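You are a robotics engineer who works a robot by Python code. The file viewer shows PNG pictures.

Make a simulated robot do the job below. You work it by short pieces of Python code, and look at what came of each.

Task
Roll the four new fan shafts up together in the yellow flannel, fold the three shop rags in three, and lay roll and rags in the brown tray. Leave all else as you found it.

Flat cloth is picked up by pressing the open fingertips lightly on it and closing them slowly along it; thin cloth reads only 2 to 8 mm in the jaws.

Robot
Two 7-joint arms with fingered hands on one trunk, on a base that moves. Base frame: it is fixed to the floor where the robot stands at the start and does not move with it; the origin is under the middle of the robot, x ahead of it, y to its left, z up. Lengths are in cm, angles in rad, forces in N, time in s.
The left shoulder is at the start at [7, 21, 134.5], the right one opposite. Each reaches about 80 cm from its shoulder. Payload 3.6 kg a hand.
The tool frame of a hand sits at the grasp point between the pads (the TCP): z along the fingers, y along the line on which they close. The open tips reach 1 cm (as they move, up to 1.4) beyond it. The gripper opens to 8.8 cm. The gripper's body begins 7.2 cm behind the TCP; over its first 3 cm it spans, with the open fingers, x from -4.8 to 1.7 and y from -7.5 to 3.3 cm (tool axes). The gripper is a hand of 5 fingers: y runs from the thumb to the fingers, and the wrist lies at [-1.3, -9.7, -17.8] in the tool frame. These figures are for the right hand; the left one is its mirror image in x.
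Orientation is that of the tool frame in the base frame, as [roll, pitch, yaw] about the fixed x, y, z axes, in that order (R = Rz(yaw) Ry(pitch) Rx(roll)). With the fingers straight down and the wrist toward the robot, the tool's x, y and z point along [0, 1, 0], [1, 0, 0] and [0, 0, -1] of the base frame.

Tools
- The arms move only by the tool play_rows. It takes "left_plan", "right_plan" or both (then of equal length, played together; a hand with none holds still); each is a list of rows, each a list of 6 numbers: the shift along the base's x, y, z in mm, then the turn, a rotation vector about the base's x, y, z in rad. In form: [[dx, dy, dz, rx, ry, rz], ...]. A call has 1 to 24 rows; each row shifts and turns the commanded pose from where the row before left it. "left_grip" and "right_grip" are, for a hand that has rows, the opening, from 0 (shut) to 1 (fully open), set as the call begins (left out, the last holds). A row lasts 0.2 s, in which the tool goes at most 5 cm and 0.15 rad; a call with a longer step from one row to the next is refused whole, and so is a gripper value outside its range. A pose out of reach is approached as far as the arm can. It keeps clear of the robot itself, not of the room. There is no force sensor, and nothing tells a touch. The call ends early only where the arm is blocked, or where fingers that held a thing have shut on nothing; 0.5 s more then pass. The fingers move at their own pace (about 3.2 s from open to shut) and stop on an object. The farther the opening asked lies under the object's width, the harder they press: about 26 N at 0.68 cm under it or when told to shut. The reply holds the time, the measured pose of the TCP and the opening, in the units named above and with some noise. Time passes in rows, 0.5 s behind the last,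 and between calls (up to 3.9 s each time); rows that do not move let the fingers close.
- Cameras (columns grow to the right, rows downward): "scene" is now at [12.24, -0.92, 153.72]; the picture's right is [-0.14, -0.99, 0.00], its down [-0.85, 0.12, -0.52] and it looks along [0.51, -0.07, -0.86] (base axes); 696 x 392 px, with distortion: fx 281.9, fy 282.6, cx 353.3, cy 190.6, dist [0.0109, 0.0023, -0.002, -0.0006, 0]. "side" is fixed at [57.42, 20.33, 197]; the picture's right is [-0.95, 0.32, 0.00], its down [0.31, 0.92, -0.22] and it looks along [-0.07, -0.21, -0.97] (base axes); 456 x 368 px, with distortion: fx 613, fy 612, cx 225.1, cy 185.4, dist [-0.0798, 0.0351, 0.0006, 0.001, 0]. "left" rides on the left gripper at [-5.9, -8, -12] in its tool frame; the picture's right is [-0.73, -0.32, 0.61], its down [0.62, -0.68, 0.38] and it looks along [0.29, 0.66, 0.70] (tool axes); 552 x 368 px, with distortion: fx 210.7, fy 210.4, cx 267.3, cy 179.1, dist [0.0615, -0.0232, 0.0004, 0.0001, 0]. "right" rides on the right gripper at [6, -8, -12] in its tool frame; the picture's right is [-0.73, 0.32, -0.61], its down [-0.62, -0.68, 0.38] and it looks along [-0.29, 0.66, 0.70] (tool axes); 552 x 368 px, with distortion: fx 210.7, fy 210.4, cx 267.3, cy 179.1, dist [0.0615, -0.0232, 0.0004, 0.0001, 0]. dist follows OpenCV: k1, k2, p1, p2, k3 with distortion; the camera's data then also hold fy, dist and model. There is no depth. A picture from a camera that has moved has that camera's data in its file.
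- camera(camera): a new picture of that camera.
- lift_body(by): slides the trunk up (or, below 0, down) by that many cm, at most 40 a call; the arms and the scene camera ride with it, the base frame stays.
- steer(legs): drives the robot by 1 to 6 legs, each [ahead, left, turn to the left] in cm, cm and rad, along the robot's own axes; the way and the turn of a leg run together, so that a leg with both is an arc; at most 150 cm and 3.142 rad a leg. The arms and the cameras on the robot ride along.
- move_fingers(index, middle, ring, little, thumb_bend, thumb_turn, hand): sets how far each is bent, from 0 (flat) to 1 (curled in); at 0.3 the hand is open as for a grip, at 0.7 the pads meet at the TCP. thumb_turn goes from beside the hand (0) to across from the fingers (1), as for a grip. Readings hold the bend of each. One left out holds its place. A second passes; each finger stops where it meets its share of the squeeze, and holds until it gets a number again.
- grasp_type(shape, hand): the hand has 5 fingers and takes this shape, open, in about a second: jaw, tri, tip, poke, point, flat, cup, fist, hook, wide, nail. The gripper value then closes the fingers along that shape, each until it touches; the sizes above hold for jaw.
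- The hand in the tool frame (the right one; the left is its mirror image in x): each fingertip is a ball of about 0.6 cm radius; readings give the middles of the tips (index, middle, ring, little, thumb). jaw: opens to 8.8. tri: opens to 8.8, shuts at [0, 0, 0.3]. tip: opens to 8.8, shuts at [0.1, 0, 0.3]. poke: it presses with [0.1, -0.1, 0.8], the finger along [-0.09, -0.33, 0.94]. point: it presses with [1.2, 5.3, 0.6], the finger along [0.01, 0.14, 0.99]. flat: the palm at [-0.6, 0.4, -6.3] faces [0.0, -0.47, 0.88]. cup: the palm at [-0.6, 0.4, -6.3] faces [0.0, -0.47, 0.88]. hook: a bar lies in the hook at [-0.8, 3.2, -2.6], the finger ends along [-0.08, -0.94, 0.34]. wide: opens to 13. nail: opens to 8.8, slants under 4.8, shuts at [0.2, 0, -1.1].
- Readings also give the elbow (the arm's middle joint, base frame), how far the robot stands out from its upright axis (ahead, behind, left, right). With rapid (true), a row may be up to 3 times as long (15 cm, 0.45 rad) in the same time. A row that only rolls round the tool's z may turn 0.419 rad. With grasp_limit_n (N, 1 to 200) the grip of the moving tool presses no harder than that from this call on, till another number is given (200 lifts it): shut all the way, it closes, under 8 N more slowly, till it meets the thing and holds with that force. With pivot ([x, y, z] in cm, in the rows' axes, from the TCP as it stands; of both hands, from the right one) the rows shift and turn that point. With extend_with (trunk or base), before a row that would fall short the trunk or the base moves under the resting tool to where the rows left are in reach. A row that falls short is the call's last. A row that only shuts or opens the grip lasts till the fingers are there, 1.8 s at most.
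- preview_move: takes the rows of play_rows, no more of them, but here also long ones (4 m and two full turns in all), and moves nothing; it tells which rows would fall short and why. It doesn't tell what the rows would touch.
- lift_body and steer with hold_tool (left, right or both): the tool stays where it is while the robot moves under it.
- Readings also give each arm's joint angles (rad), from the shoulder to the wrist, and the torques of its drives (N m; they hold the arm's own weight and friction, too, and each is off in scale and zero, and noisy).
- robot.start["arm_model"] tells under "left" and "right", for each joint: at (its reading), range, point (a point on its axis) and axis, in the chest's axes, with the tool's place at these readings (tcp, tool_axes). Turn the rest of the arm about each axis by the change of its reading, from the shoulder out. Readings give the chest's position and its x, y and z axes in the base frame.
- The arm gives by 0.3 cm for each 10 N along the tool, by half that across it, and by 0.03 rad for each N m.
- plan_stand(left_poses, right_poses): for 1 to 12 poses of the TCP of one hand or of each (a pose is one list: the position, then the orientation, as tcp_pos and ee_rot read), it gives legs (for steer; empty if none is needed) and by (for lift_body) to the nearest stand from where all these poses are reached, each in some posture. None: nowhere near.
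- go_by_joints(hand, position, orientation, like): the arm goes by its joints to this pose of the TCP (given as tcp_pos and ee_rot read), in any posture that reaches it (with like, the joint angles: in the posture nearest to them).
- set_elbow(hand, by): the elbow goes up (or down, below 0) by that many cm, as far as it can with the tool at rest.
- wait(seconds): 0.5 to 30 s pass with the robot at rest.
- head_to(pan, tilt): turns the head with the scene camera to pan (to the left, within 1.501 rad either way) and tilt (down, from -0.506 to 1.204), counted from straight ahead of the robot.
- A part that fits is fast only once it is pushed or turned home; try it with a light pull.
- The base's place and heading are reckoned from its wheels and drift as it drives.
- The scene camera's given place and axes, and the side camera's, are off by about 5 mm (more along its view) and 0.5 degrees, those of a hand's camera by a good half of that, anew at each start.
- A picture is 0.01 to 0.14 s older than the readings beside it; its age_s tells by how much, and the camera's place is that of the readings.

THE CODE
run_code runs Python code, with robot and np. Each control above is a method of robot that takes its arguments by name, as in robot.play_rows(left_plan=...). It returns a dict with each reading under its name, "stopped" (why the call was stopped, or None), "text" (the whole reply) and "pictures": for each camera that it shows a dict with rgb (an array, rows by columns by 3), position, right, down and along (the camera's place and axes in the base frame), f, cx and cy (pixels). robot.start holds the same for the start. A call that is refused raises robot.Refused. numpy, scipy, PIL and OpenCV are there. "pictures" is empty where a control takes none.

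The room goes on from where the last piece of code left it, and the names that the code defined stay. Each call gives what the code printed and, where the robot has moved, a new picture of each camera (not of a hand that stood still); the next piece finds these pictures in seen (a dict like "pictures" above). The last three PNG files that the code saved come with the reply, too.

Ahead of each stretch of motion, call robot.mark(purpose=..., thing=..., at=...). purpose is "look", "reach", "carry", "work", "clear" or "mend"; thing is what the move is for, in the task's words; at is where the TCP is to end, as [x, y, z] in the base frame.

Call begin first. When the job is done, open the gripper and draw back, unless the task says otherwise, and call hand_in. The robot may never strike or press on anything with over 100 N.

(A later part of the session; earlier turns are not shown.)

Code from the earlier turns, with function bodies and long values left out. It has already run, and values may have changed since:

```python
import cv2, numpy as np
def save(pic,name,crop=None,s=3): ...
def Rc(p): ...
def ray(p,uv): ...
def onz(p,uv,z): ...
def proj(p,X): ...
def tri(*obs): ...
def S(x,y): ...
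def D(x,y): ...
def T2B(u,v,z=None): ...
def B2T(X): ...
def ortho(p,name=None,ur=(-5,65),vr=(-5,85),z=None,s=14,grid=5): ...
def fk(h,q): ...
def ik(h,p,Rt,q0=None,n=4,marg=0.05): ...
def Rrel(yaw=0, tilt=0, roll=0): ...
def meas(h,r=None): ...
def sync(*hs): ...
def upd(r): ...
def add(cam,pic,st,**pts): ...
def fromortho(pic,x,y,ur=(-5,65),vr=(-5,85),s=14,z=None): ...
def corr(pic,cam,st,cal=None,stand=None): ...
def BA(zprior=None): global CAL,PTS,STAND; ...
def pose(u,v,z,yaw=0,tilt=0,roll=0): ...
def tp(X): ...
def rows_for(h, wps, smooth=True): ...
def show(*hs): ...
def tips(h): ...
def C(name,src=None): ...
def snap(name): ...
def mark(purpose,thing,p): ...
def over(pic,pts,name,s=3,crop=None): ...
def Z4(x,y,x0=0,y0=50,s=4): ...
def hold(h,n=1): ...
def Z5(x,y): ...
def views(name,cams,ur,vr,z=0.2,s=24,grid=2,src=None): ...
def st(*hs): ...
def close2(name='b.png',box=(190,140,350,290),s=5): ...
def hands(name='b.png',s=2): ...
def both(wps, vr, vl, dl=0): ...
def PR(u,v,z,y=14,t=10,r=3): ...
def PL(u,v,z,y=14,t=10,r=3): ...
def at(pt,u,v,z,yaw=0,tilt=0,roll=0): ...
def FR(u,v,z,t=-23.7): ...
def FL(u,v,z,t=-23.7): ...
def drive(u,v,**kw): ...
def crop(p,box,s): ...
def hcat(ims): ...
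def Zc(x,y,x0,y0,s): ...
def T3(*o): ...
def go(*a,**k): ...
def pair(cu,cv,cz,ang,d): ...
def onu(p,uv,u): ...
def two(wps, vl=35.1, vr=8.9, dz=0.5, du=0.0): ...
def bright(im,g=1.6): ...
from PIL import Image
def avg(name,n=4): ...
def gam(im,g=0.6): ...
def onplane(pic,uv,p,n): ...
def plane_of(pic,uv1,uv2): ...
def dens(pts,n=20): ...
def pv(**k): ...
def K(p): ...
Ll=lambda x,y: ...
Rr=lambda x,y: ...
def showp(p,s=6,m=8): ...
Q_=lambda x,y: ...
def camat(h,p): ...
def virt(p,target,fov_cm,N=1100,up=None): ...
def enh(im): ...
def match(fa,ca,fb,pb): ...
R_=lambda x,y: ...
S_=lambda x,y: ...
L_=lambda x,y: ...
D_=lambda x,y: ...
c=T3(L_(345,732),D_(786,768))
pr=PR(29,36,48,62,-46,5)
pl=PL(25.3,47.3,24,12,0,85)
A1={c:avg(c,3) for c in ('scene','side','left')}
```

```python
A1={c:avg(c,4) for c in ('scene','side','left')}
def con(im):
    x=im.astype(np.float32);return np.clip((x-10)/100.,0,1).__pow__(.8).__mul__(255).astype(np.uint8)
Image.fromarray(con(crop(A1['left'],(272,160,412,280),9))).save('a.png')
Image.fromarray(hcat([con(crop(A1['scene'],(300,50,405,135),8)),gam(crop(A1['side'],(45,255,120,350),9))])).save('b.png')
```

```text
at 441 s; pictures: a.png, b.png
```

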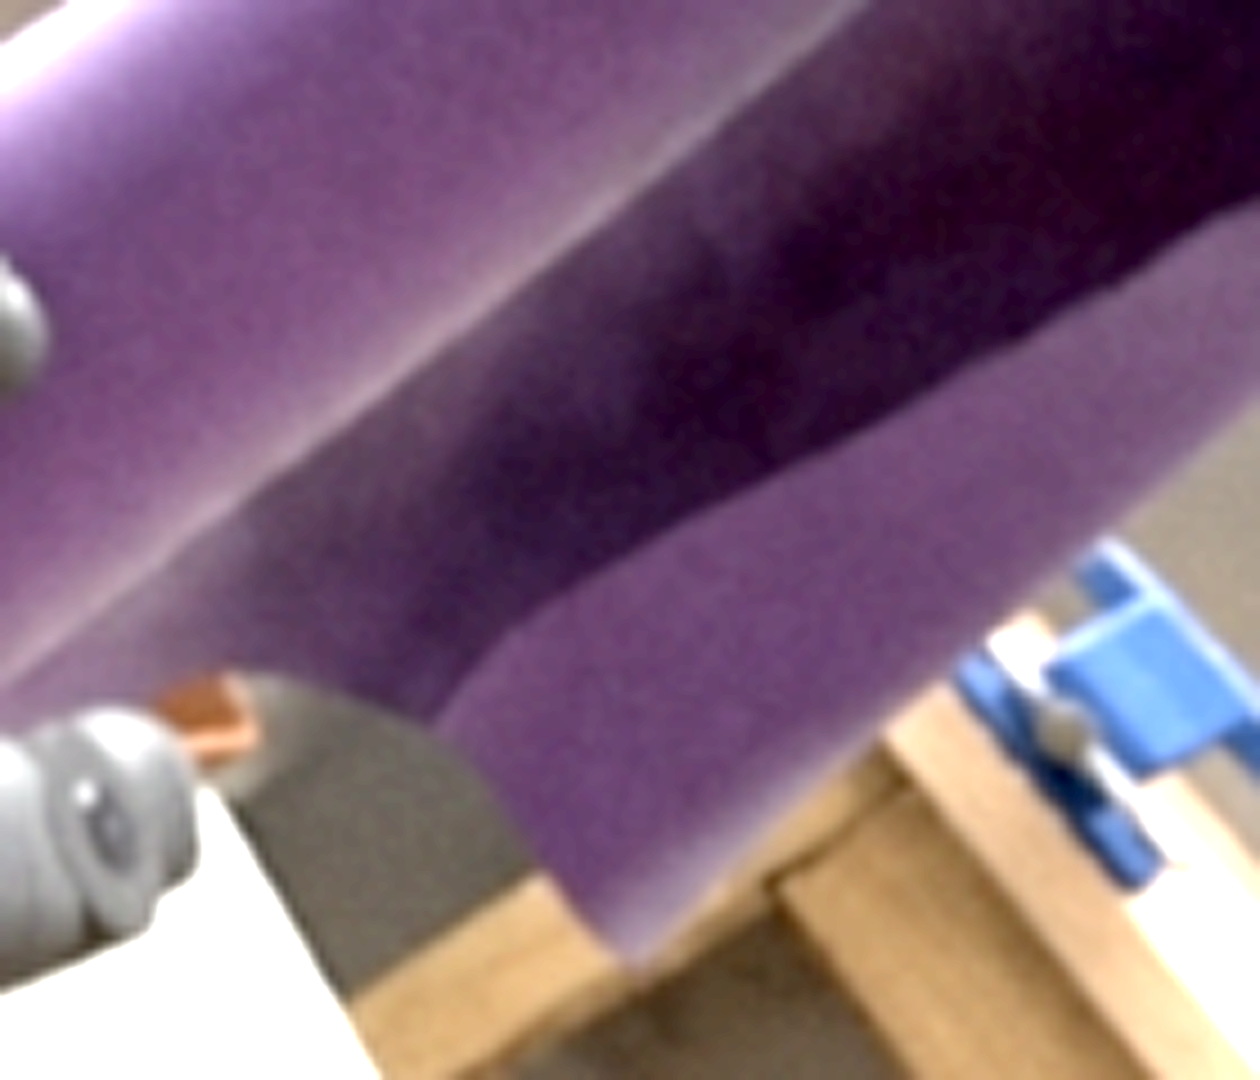

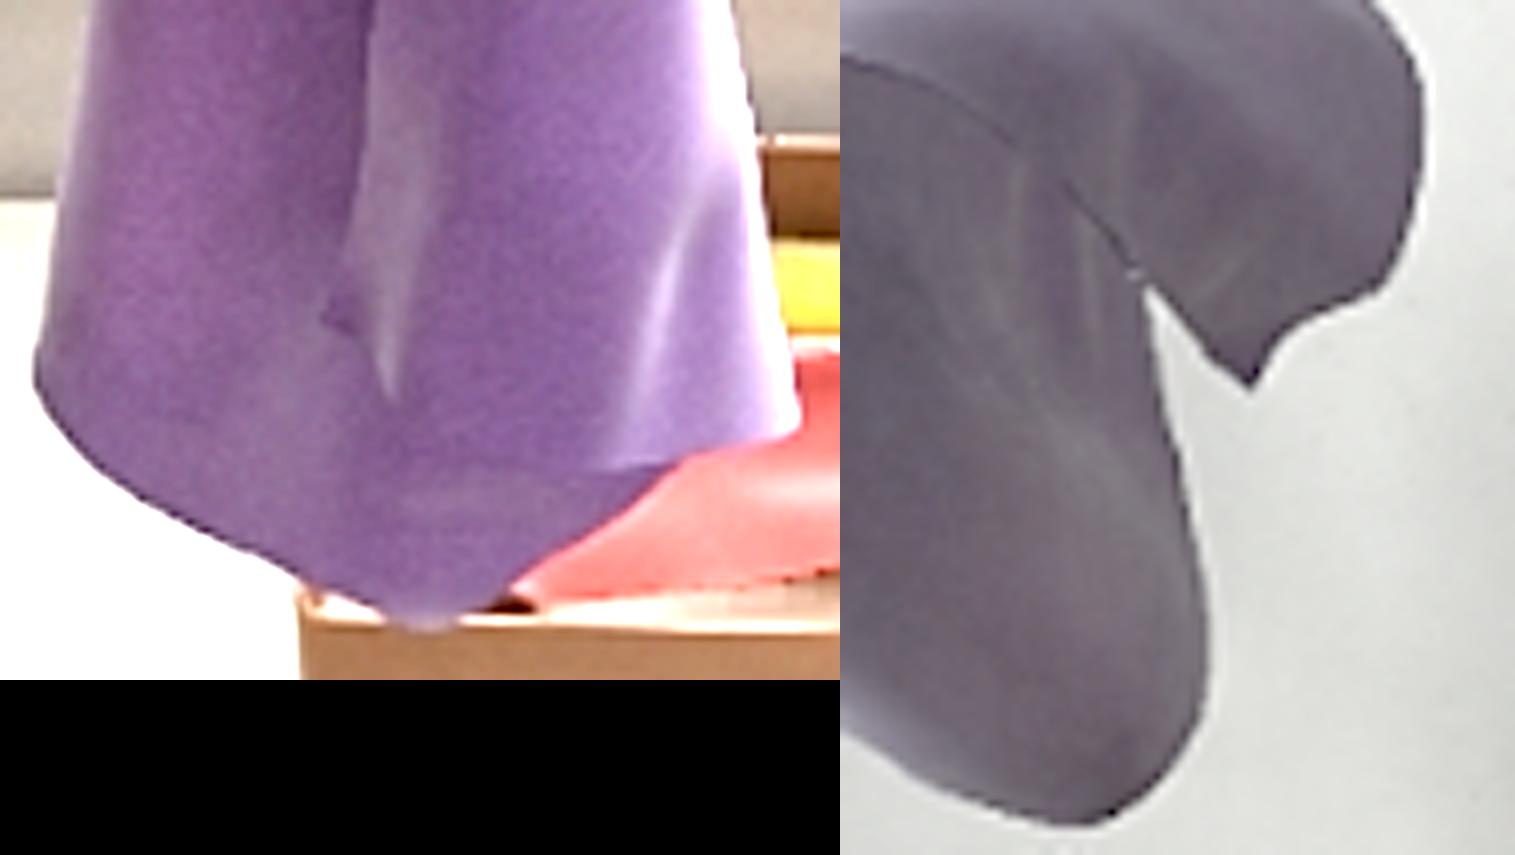

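```python
L_=lambda x,y:(A1['left'],Zc(x,y,272,160,9));S_=lambda x,y:(A1['scene'],Zc(x,y,300,50,8));D_=lambda x,y:(A1['side'],Zc(x-840,y,45,255,9))
c=T3(L_(432,732),S_(323,322),D_(1252,392));T3(L_(432,732),D_(1252,392));T3(L_(432,732),S_(323,322))
print('hem');match(S_,[(323,322),(360,338),(395,405),(450,455),(600,470)],D_,[(1290,328),(1380,292),(1420,180)])
print('edge');match(L_,[(432,732),(510,630),(700,515),(1000,345),(1260,200)],S_,[(340,265),(355,200),(368,60)])
for z in (17,20,23):print(z,[onplane(*D_(*q),np.array([0,0,z]),np.array([0,0,1.])).round(1).tolist() for q in [(1145,285),(1185,500),(1210,660),(1080,828)]])
print('lobe sheen',[onplane(*L_(*q),np.array([0,43.,0]),np.array([0,1.,0])).round(1).tolist() for q in [(10,690),(240,500),(420,365),(700,145)]])
```

```text
[24.07 38.31 22.74] [0.12, 0.21, 0.16]
[24.02 38.47 22.73] [0.06, 0.06]
[24.09 38.16 22.71] [0.13, 0.13]
hem
(1290, 328) [354. 335.] [23.3  37.46 23.17] [0.0, 0.0]
(1380, 292) [375. 367.] [21.62 36.99 23.73] [0.0, 0.0]
(1420, 180) [474. 457.] [21.21 34.96 21.81] [0.01, 0.01]
edge
(340, 265) [510. 630.] [24.5  37.75 23.96] [0.0, 0.0]
(355, 200) [632. 556.] [24.43 37.41 25.54] [0.01, 0.01]
(368, 60) [880. 413.] [24.22 37.08 28.64] [0.01, 0.01]
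17 [[27.2, 36.1, 17.0], [26.6, 40.0, 17.0], [26.2, 42.9, 17.0], [28.7, 45.8, 17.0]]
20 [[26.5, 36.3, 20.0], [25.9, 40.1, 20.0], [25.6, 43.0, 20.0], [28.0, 45.7, 20.0]]
23 [[25.8, 36.5, 23.0], [25.2, 40.2, 23.0], [24.9, 43.0, 23.0], [27.2, 45.6, 23.0]]
lobe sheen [[25.9, 43.0, 20.7], [25.9, 43.0, 24.1], [25.9, 43.0, 26.4], [25.8, 43.0, 29.6]]
at 441 s; pictures: none, as the robot has not moved
```

```python
p1=PL(22.6,44,24.3,5,0,85);p2=PL(23.1,39.2,24.4,3,0,85)
Lw=[(3,p1),(4,p2)]
assert 'every row' in pv(left=Lw)[0]
mark('reach','purple shop rag',PL(23.3,37.1,24.4,3,0,85))
r=go(left=Lw)
A1={c:avg(c,2) for c in ('scene','side','left')}
Image.fromarray(con(crop(A1['left'],(222,150,382,290),8))).save('a.png')
Image.fromarray(hcat([con(crop(A1['scene'],(300,50,405,135),8)),gam(crop(A1['side'],(45,255,120,350),9))])).save('b.png');st('left')
```

```text
left tcp [23.07 39.27 24.24] err [-0.03  0.07 -0.16] rot [-0.   0.  -0.2] open 3.06 elbow [-3. 81. 29.]
left tips [[25.06, 38.83, 24.67], [25.18, 38.9, 23.27], [25.21, 39.35, 21.93], [25.48, 40.4, 20.84], [20.98, 39.08, 24.22]] tq [10.34, 0.86, 5.88, 0.84, 0.02, 0.51, -0.06]
at 444 s; pictures: scene, left, side, a.png, b.png
```

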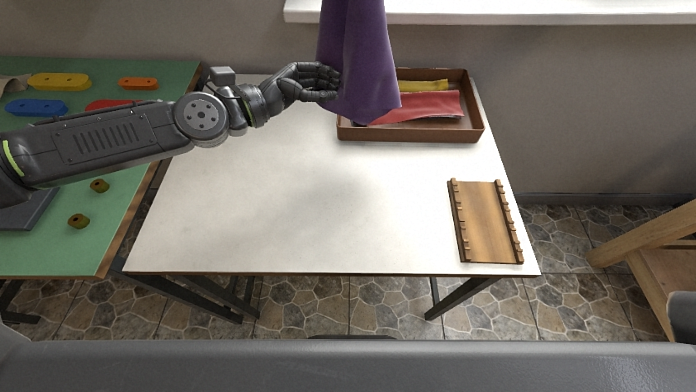

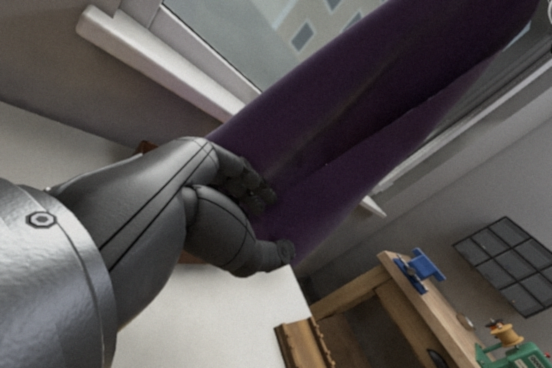

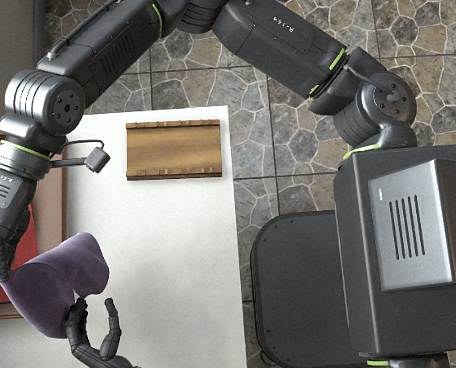

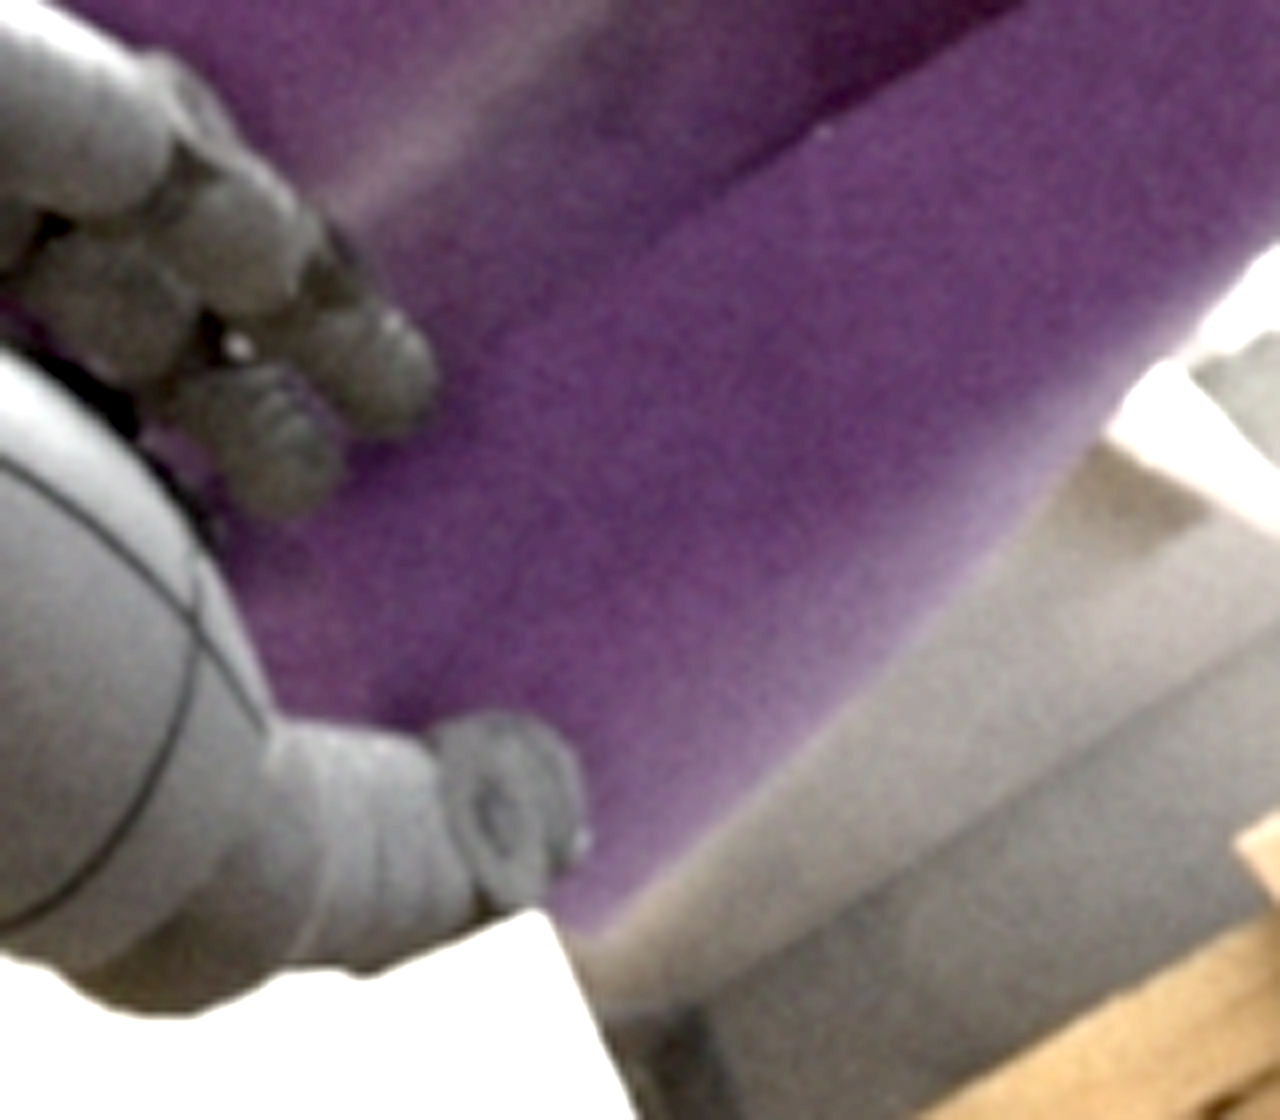

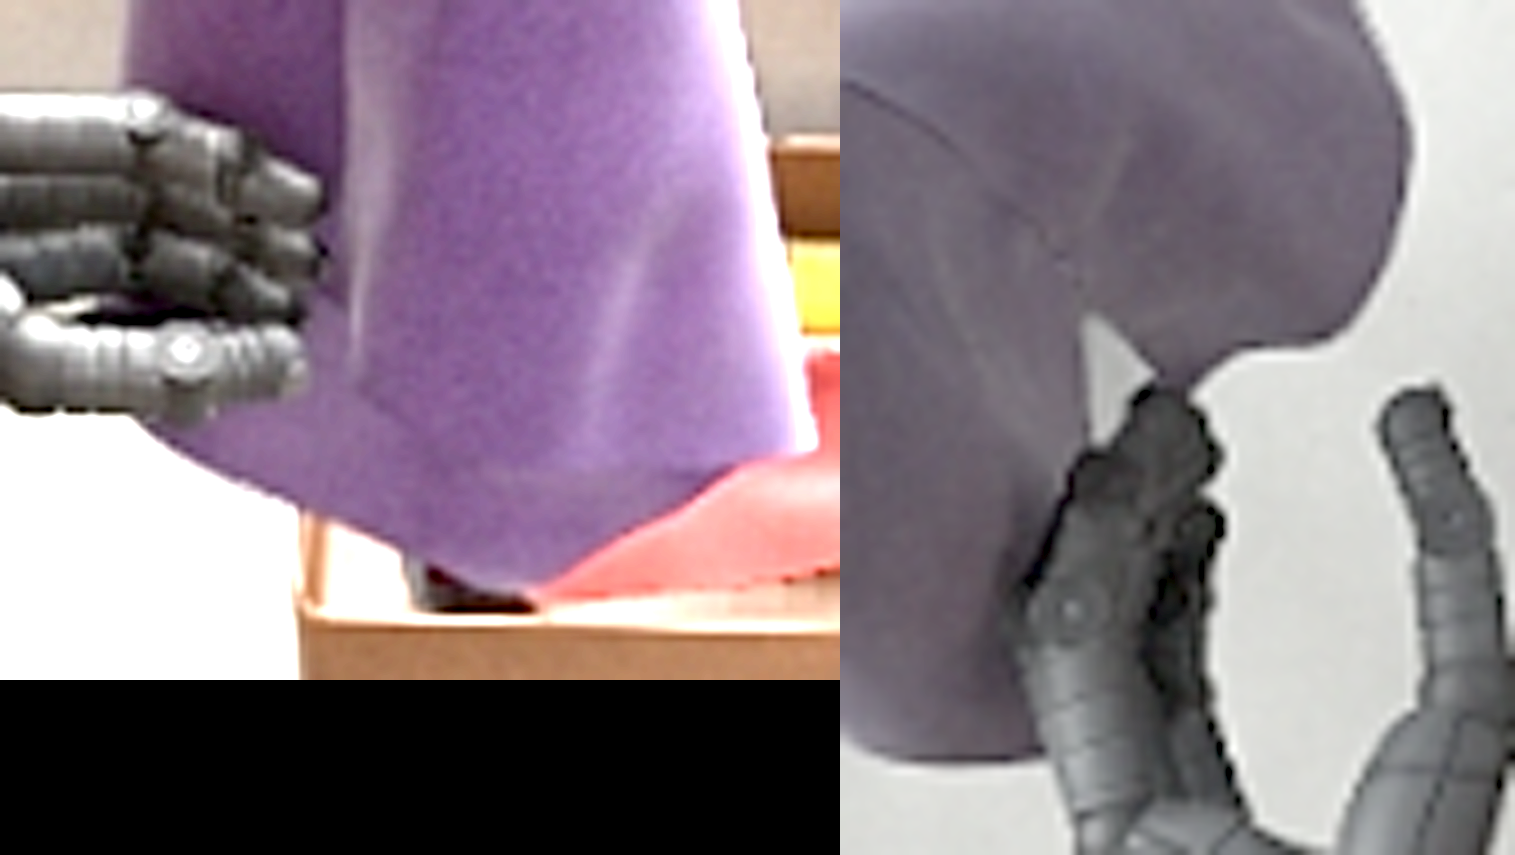

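```python
pr=PR(28.3,36,48,80,-46,5);pl=PL(23.4,39.5,24.4,-4,0,85)
assert 'every row' in pv(right=[(5,pr)],left=[(5,pl)])[0]
r=go(right=[(5,pr)],left=[(5,pl)],lg=4.4)
A1={c:avg(c,2) for c in ('scene','side','left')}
Image.fromarray(con(crop(A1['left'],(222,150,382,290),8))).save('a.png')
Image.fromarray(hcat([con(crop(A1['scene'],(300,50,405,135),8)),gam(crop(A1['side'],(45,255,120,350),9))])).save('b.png');st('left')
```

```text
left tcp [23.39 39.62 24.27] err [-0.01  0.12 -0.13] rot [0.2 0.1 0. ] open 4.25 elbow [-2. 81. 32.]
right tcp [28.23 36.02 47.99] err [-0.07  0.02 -0.01] rot [-0.1  0.1  0.1] open 0.0 elbow [ 7.  2. 39.]
left tips [[26.25, 39.46, 24.76], [26.19, 39.64, 23.29], [26.12, 40.03, 21.93], [26.3, 41.18, 20.79], [20.52, 39.26, 24.22]] tq [9.1, 0.26, 5.71, 0.52, -0.26, 0.44, -0.04]
at 447 s; pictures: scene, right, left, side, a.png, b.png
```

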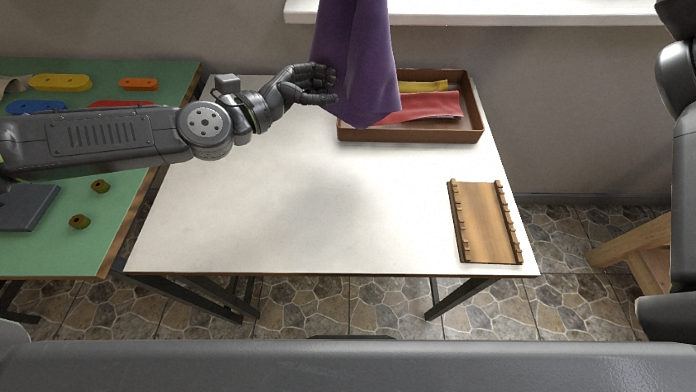

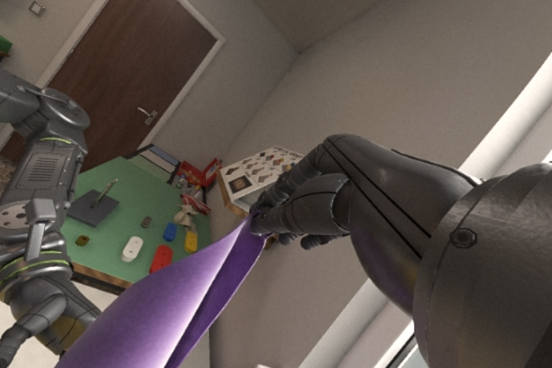

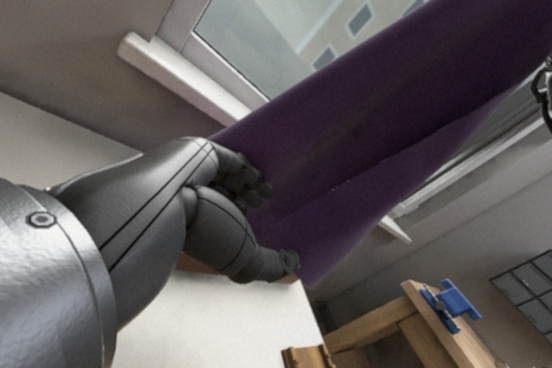

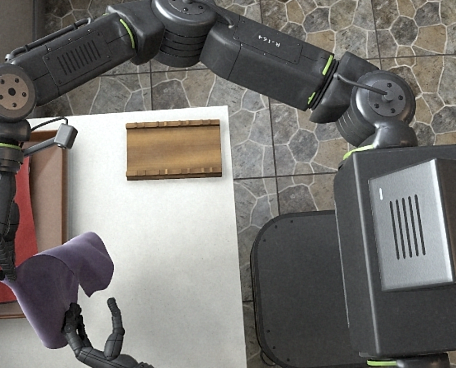

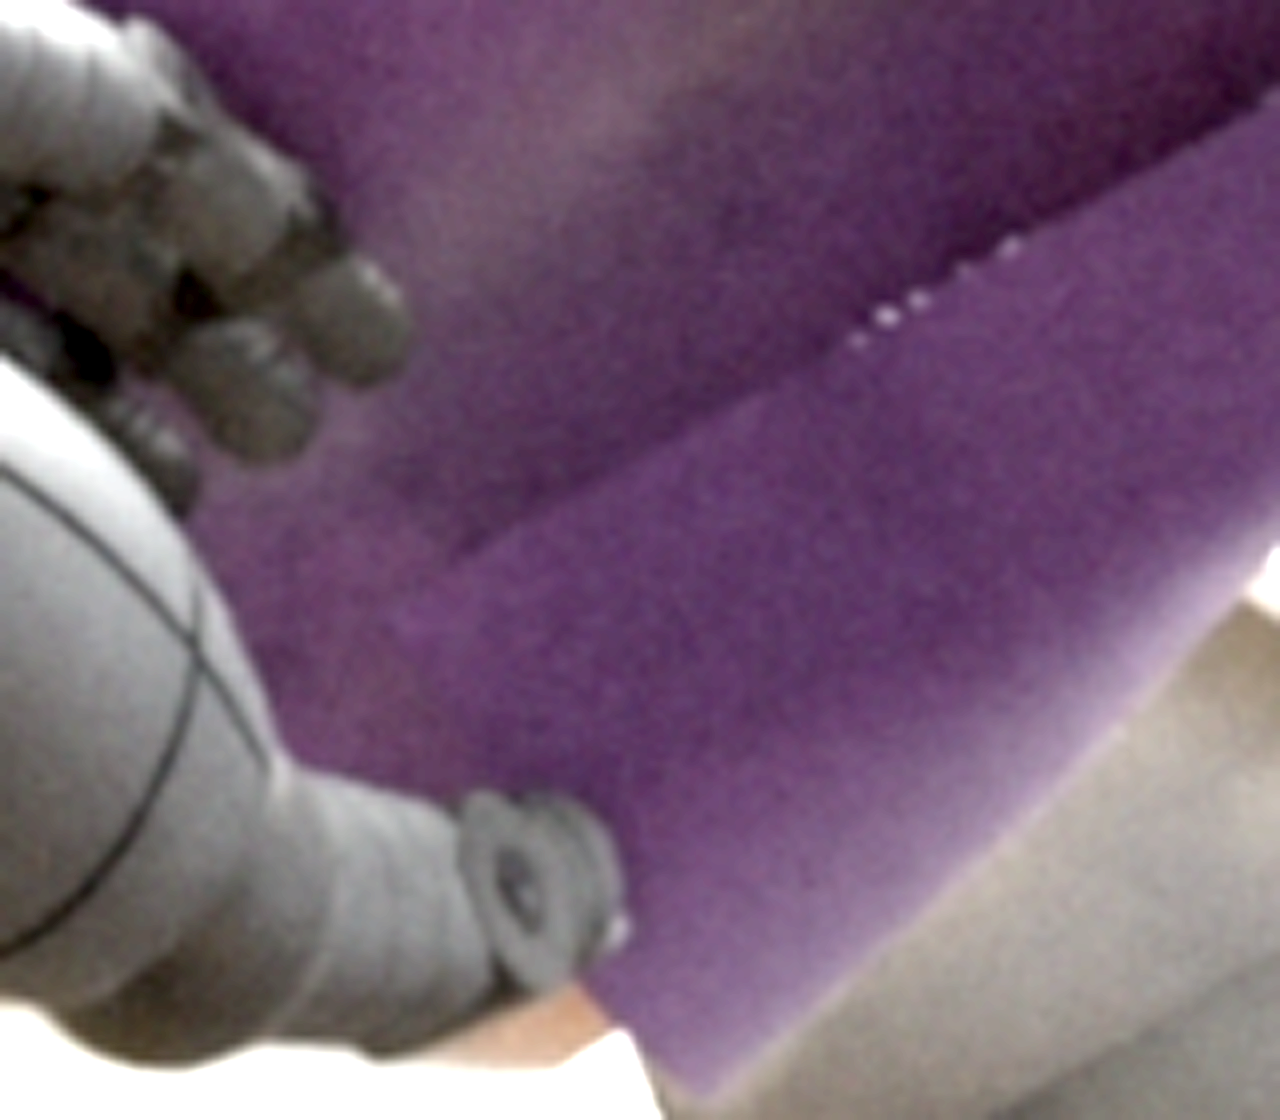

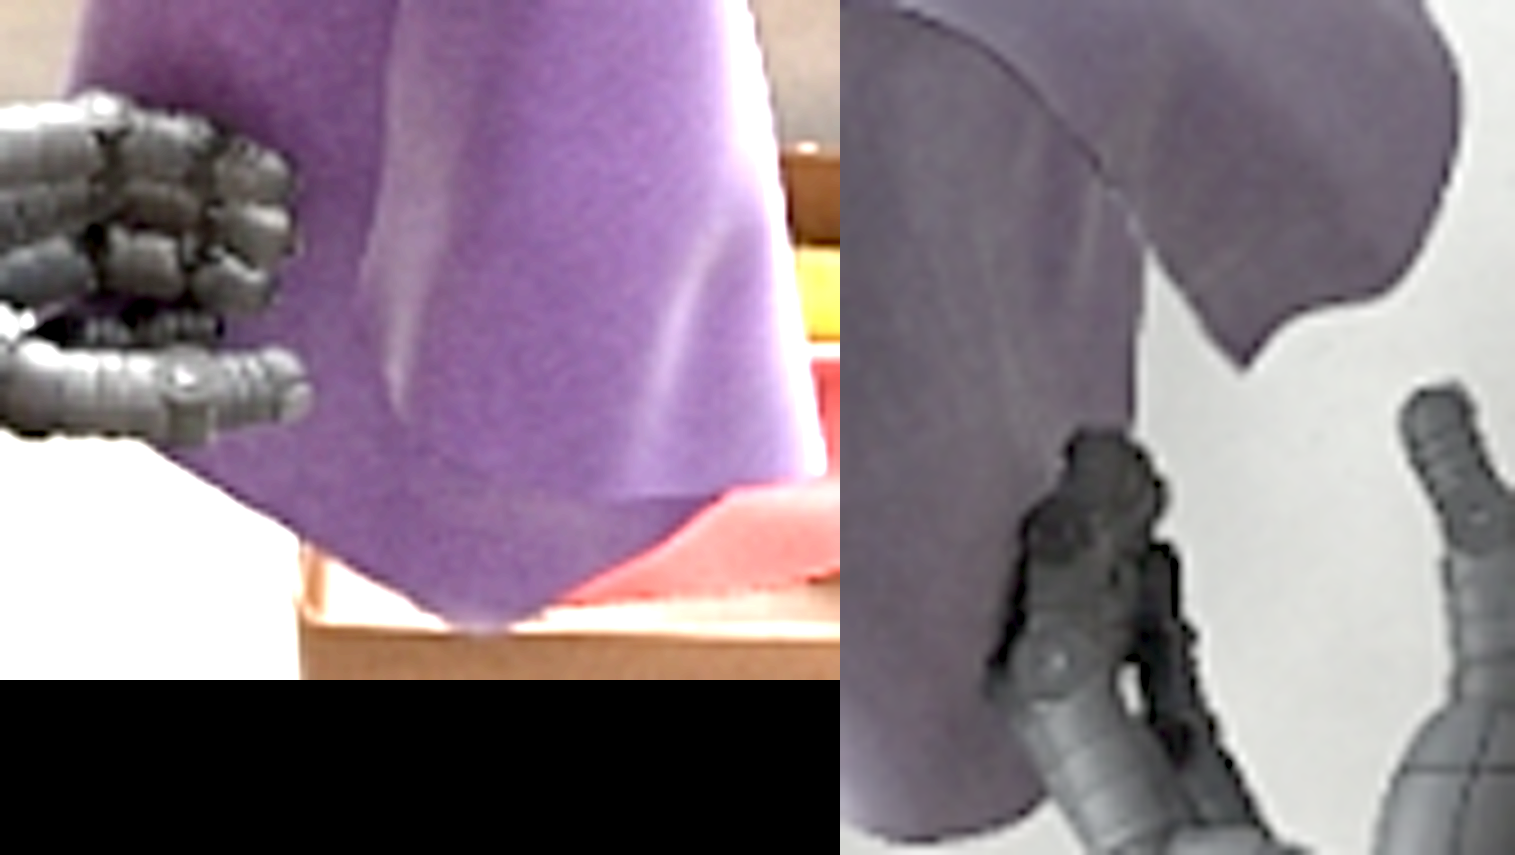

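```python
L_=lambda x,y:(A1['left'],Zc(x,y,222,150,8))
T3(L_(385,622),D_(1243,375))
Lw=[(3,PL(23.5,37.9,24.3,2,0,85)),(4,PL(23.6,37.1,24.2,16,0,85))]
assert 'every row' in pv(left=Lw)[0]
r=go(left=Lw,lg=3.6)
A1={c:avg(c,2) for c in ('scene','side','left')}
Image.fromarray(con(crop(A1['left'],(222,150,382,290),8))).save('a.png')
Image.fromarray(hcat([con(crop(A1['scene'],(300,50,405,135),8)),gam(crop(A1['side'],(45,255,120,350),9))])).save('b.png');st('left')
```

```text
[24.2  38.18 22.89] [0.0, 0.0]
left tcp [23.61 37.2  24.11] err [ 0.01  0.1  -0.09] rot [-0.1  0.2  0.2] open 3.6 elbow [-2. 78. 23.]
left tips [[25.71, 36.26, 24.59], [25.81, 36.24, 23.11], [25.89, 36.63, 21.91], [26.44, 37.75, 20.59], [21.27, 37.7, 24.18]] tq [10.32, 1.76, 6.14, 1.73, 0.26, 0.36, -0.1]
at 450 s; pictures: scene, left, side, a.png, b.png
```

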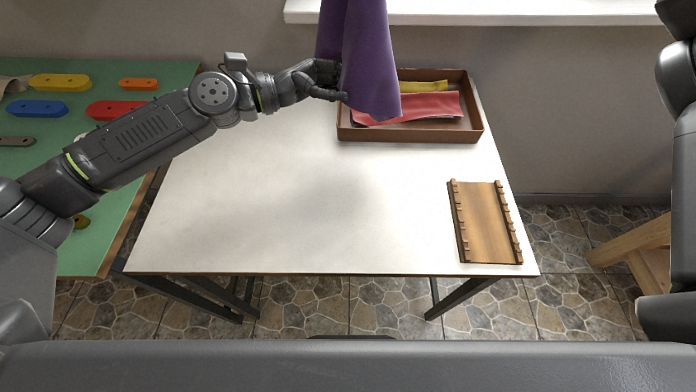

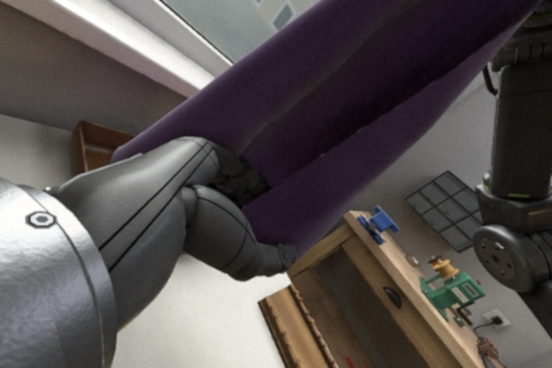

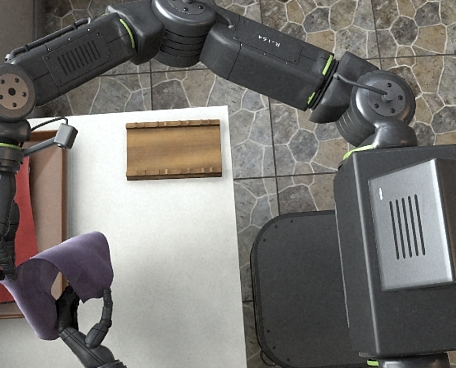

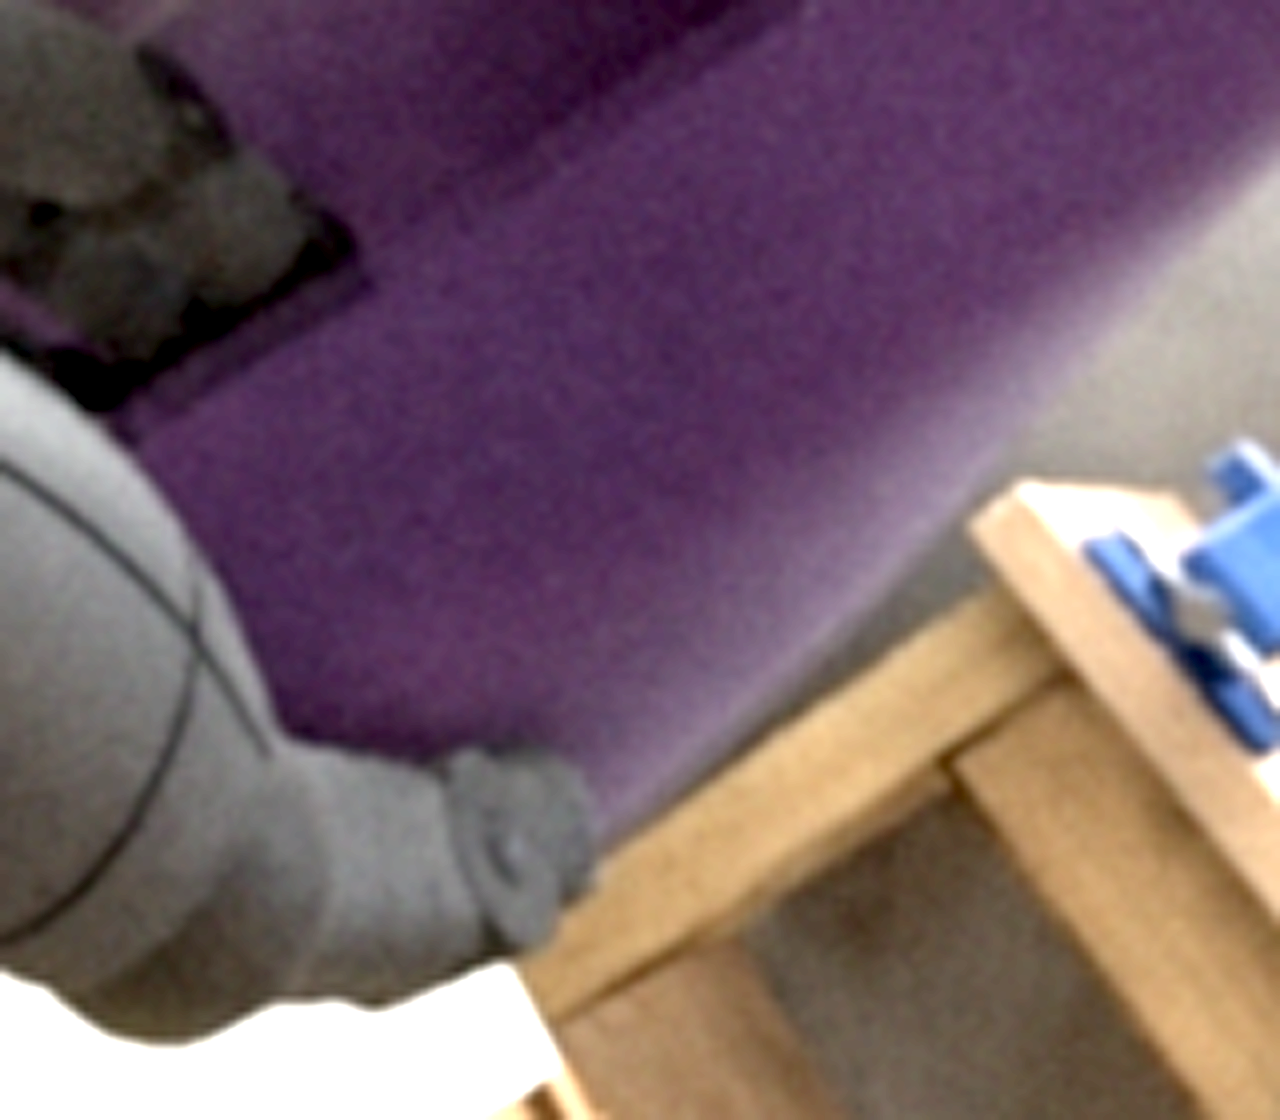

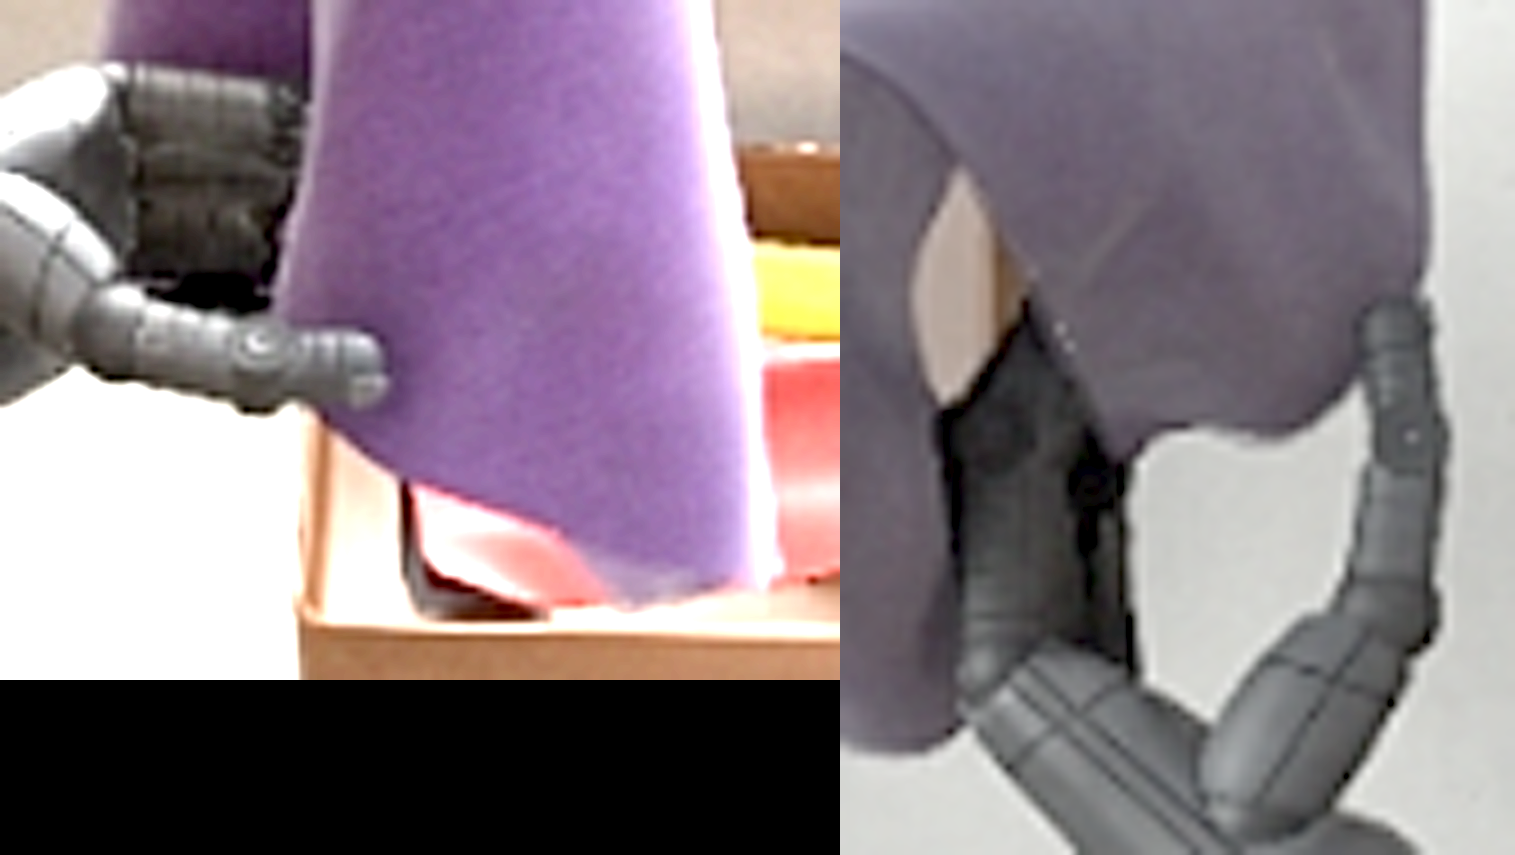

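```python
A1={c:avg(c,3) for c in ('scene','side','left')}
Image.fromarray(con(crop(A1['left'],(222,150,382,290),8))).save('a.png')
Image.fromarray(hcat([con(crop(A1['scene'],(300,50,405,135),8)),gam(crop(A1['side'],(45,255,120,350),9),.45)])).save('b.png')
for q in [(1120,462),(1200,432),(1280,440),(1350,390)]: print(q,onplane(*D_(*q),np.array([0,0,22.8]),np.array([0,0,1.])))
```

```text
(1120, 462) [26.4  39.52 22.8 ]
(1200, 432) [25.  39.1 22.8]
(1280, 440) [23.62 39.33 22.8 ]
(1350, 390) [22.37 38.56 22.8 ]
at 455 s; pictures: a.png, b.png
```

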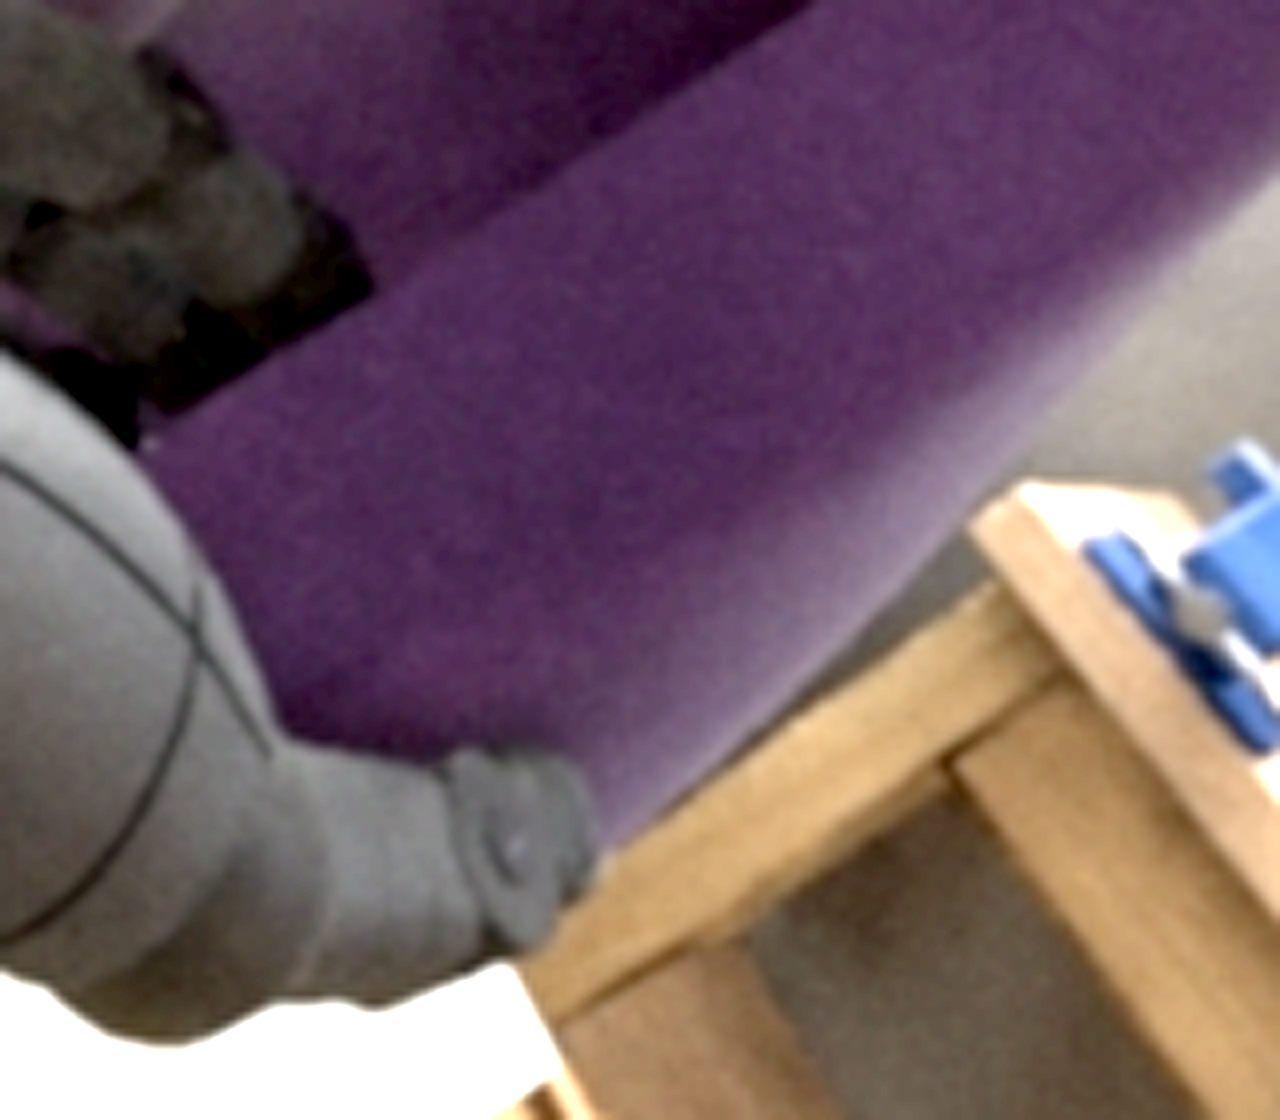

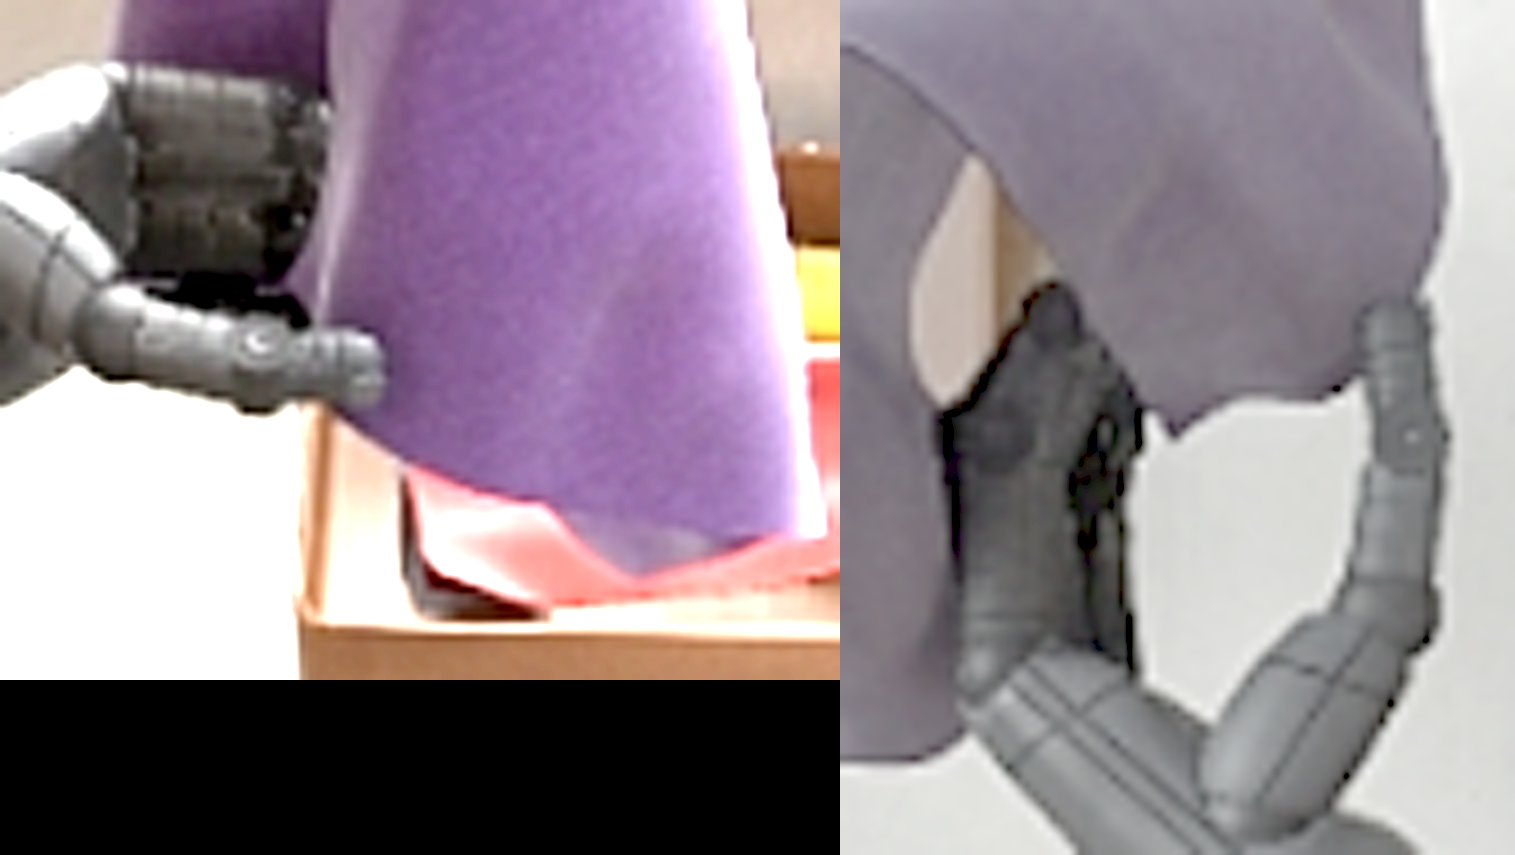

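```python
pl=PL(24.3,38.0,24.2,22,0,85)
r=go(left=[(5,pl)],lg=1.3)
A1={c:avg(c,2) for c in ('scene','side','left')}
Image.fromarray(con(crop(A1['left'],(222,150,382,290),8))).save('a.png')
Image.fromarray(hcat([con(crop(A1['scene'],(300,50,405,135),8)),gam(crop(A1['side'],(45,255,120,350),9),.45)])).save('b.png');st('left')
```

```text
left tcp [24.25 38.08 24.12] err [-0.05  0.08 -0.08] rot [-0.3  0.2  0.2] open 1.3 elbow [-1. 77. 22.]
left tips [[24.99, 37.58, 24.58], [25.32, 37.54, 23.22], [25.15, 37.93, 21.8], [25.64, 39.0, 20.66], [23.74, 38.32, 24.31]] tq [10.8, 1.99, 5.67, 2.29, 0.41, 0.37, -0.06]
at 457 s; pictures: scene, left, side, a.png, b.png
```

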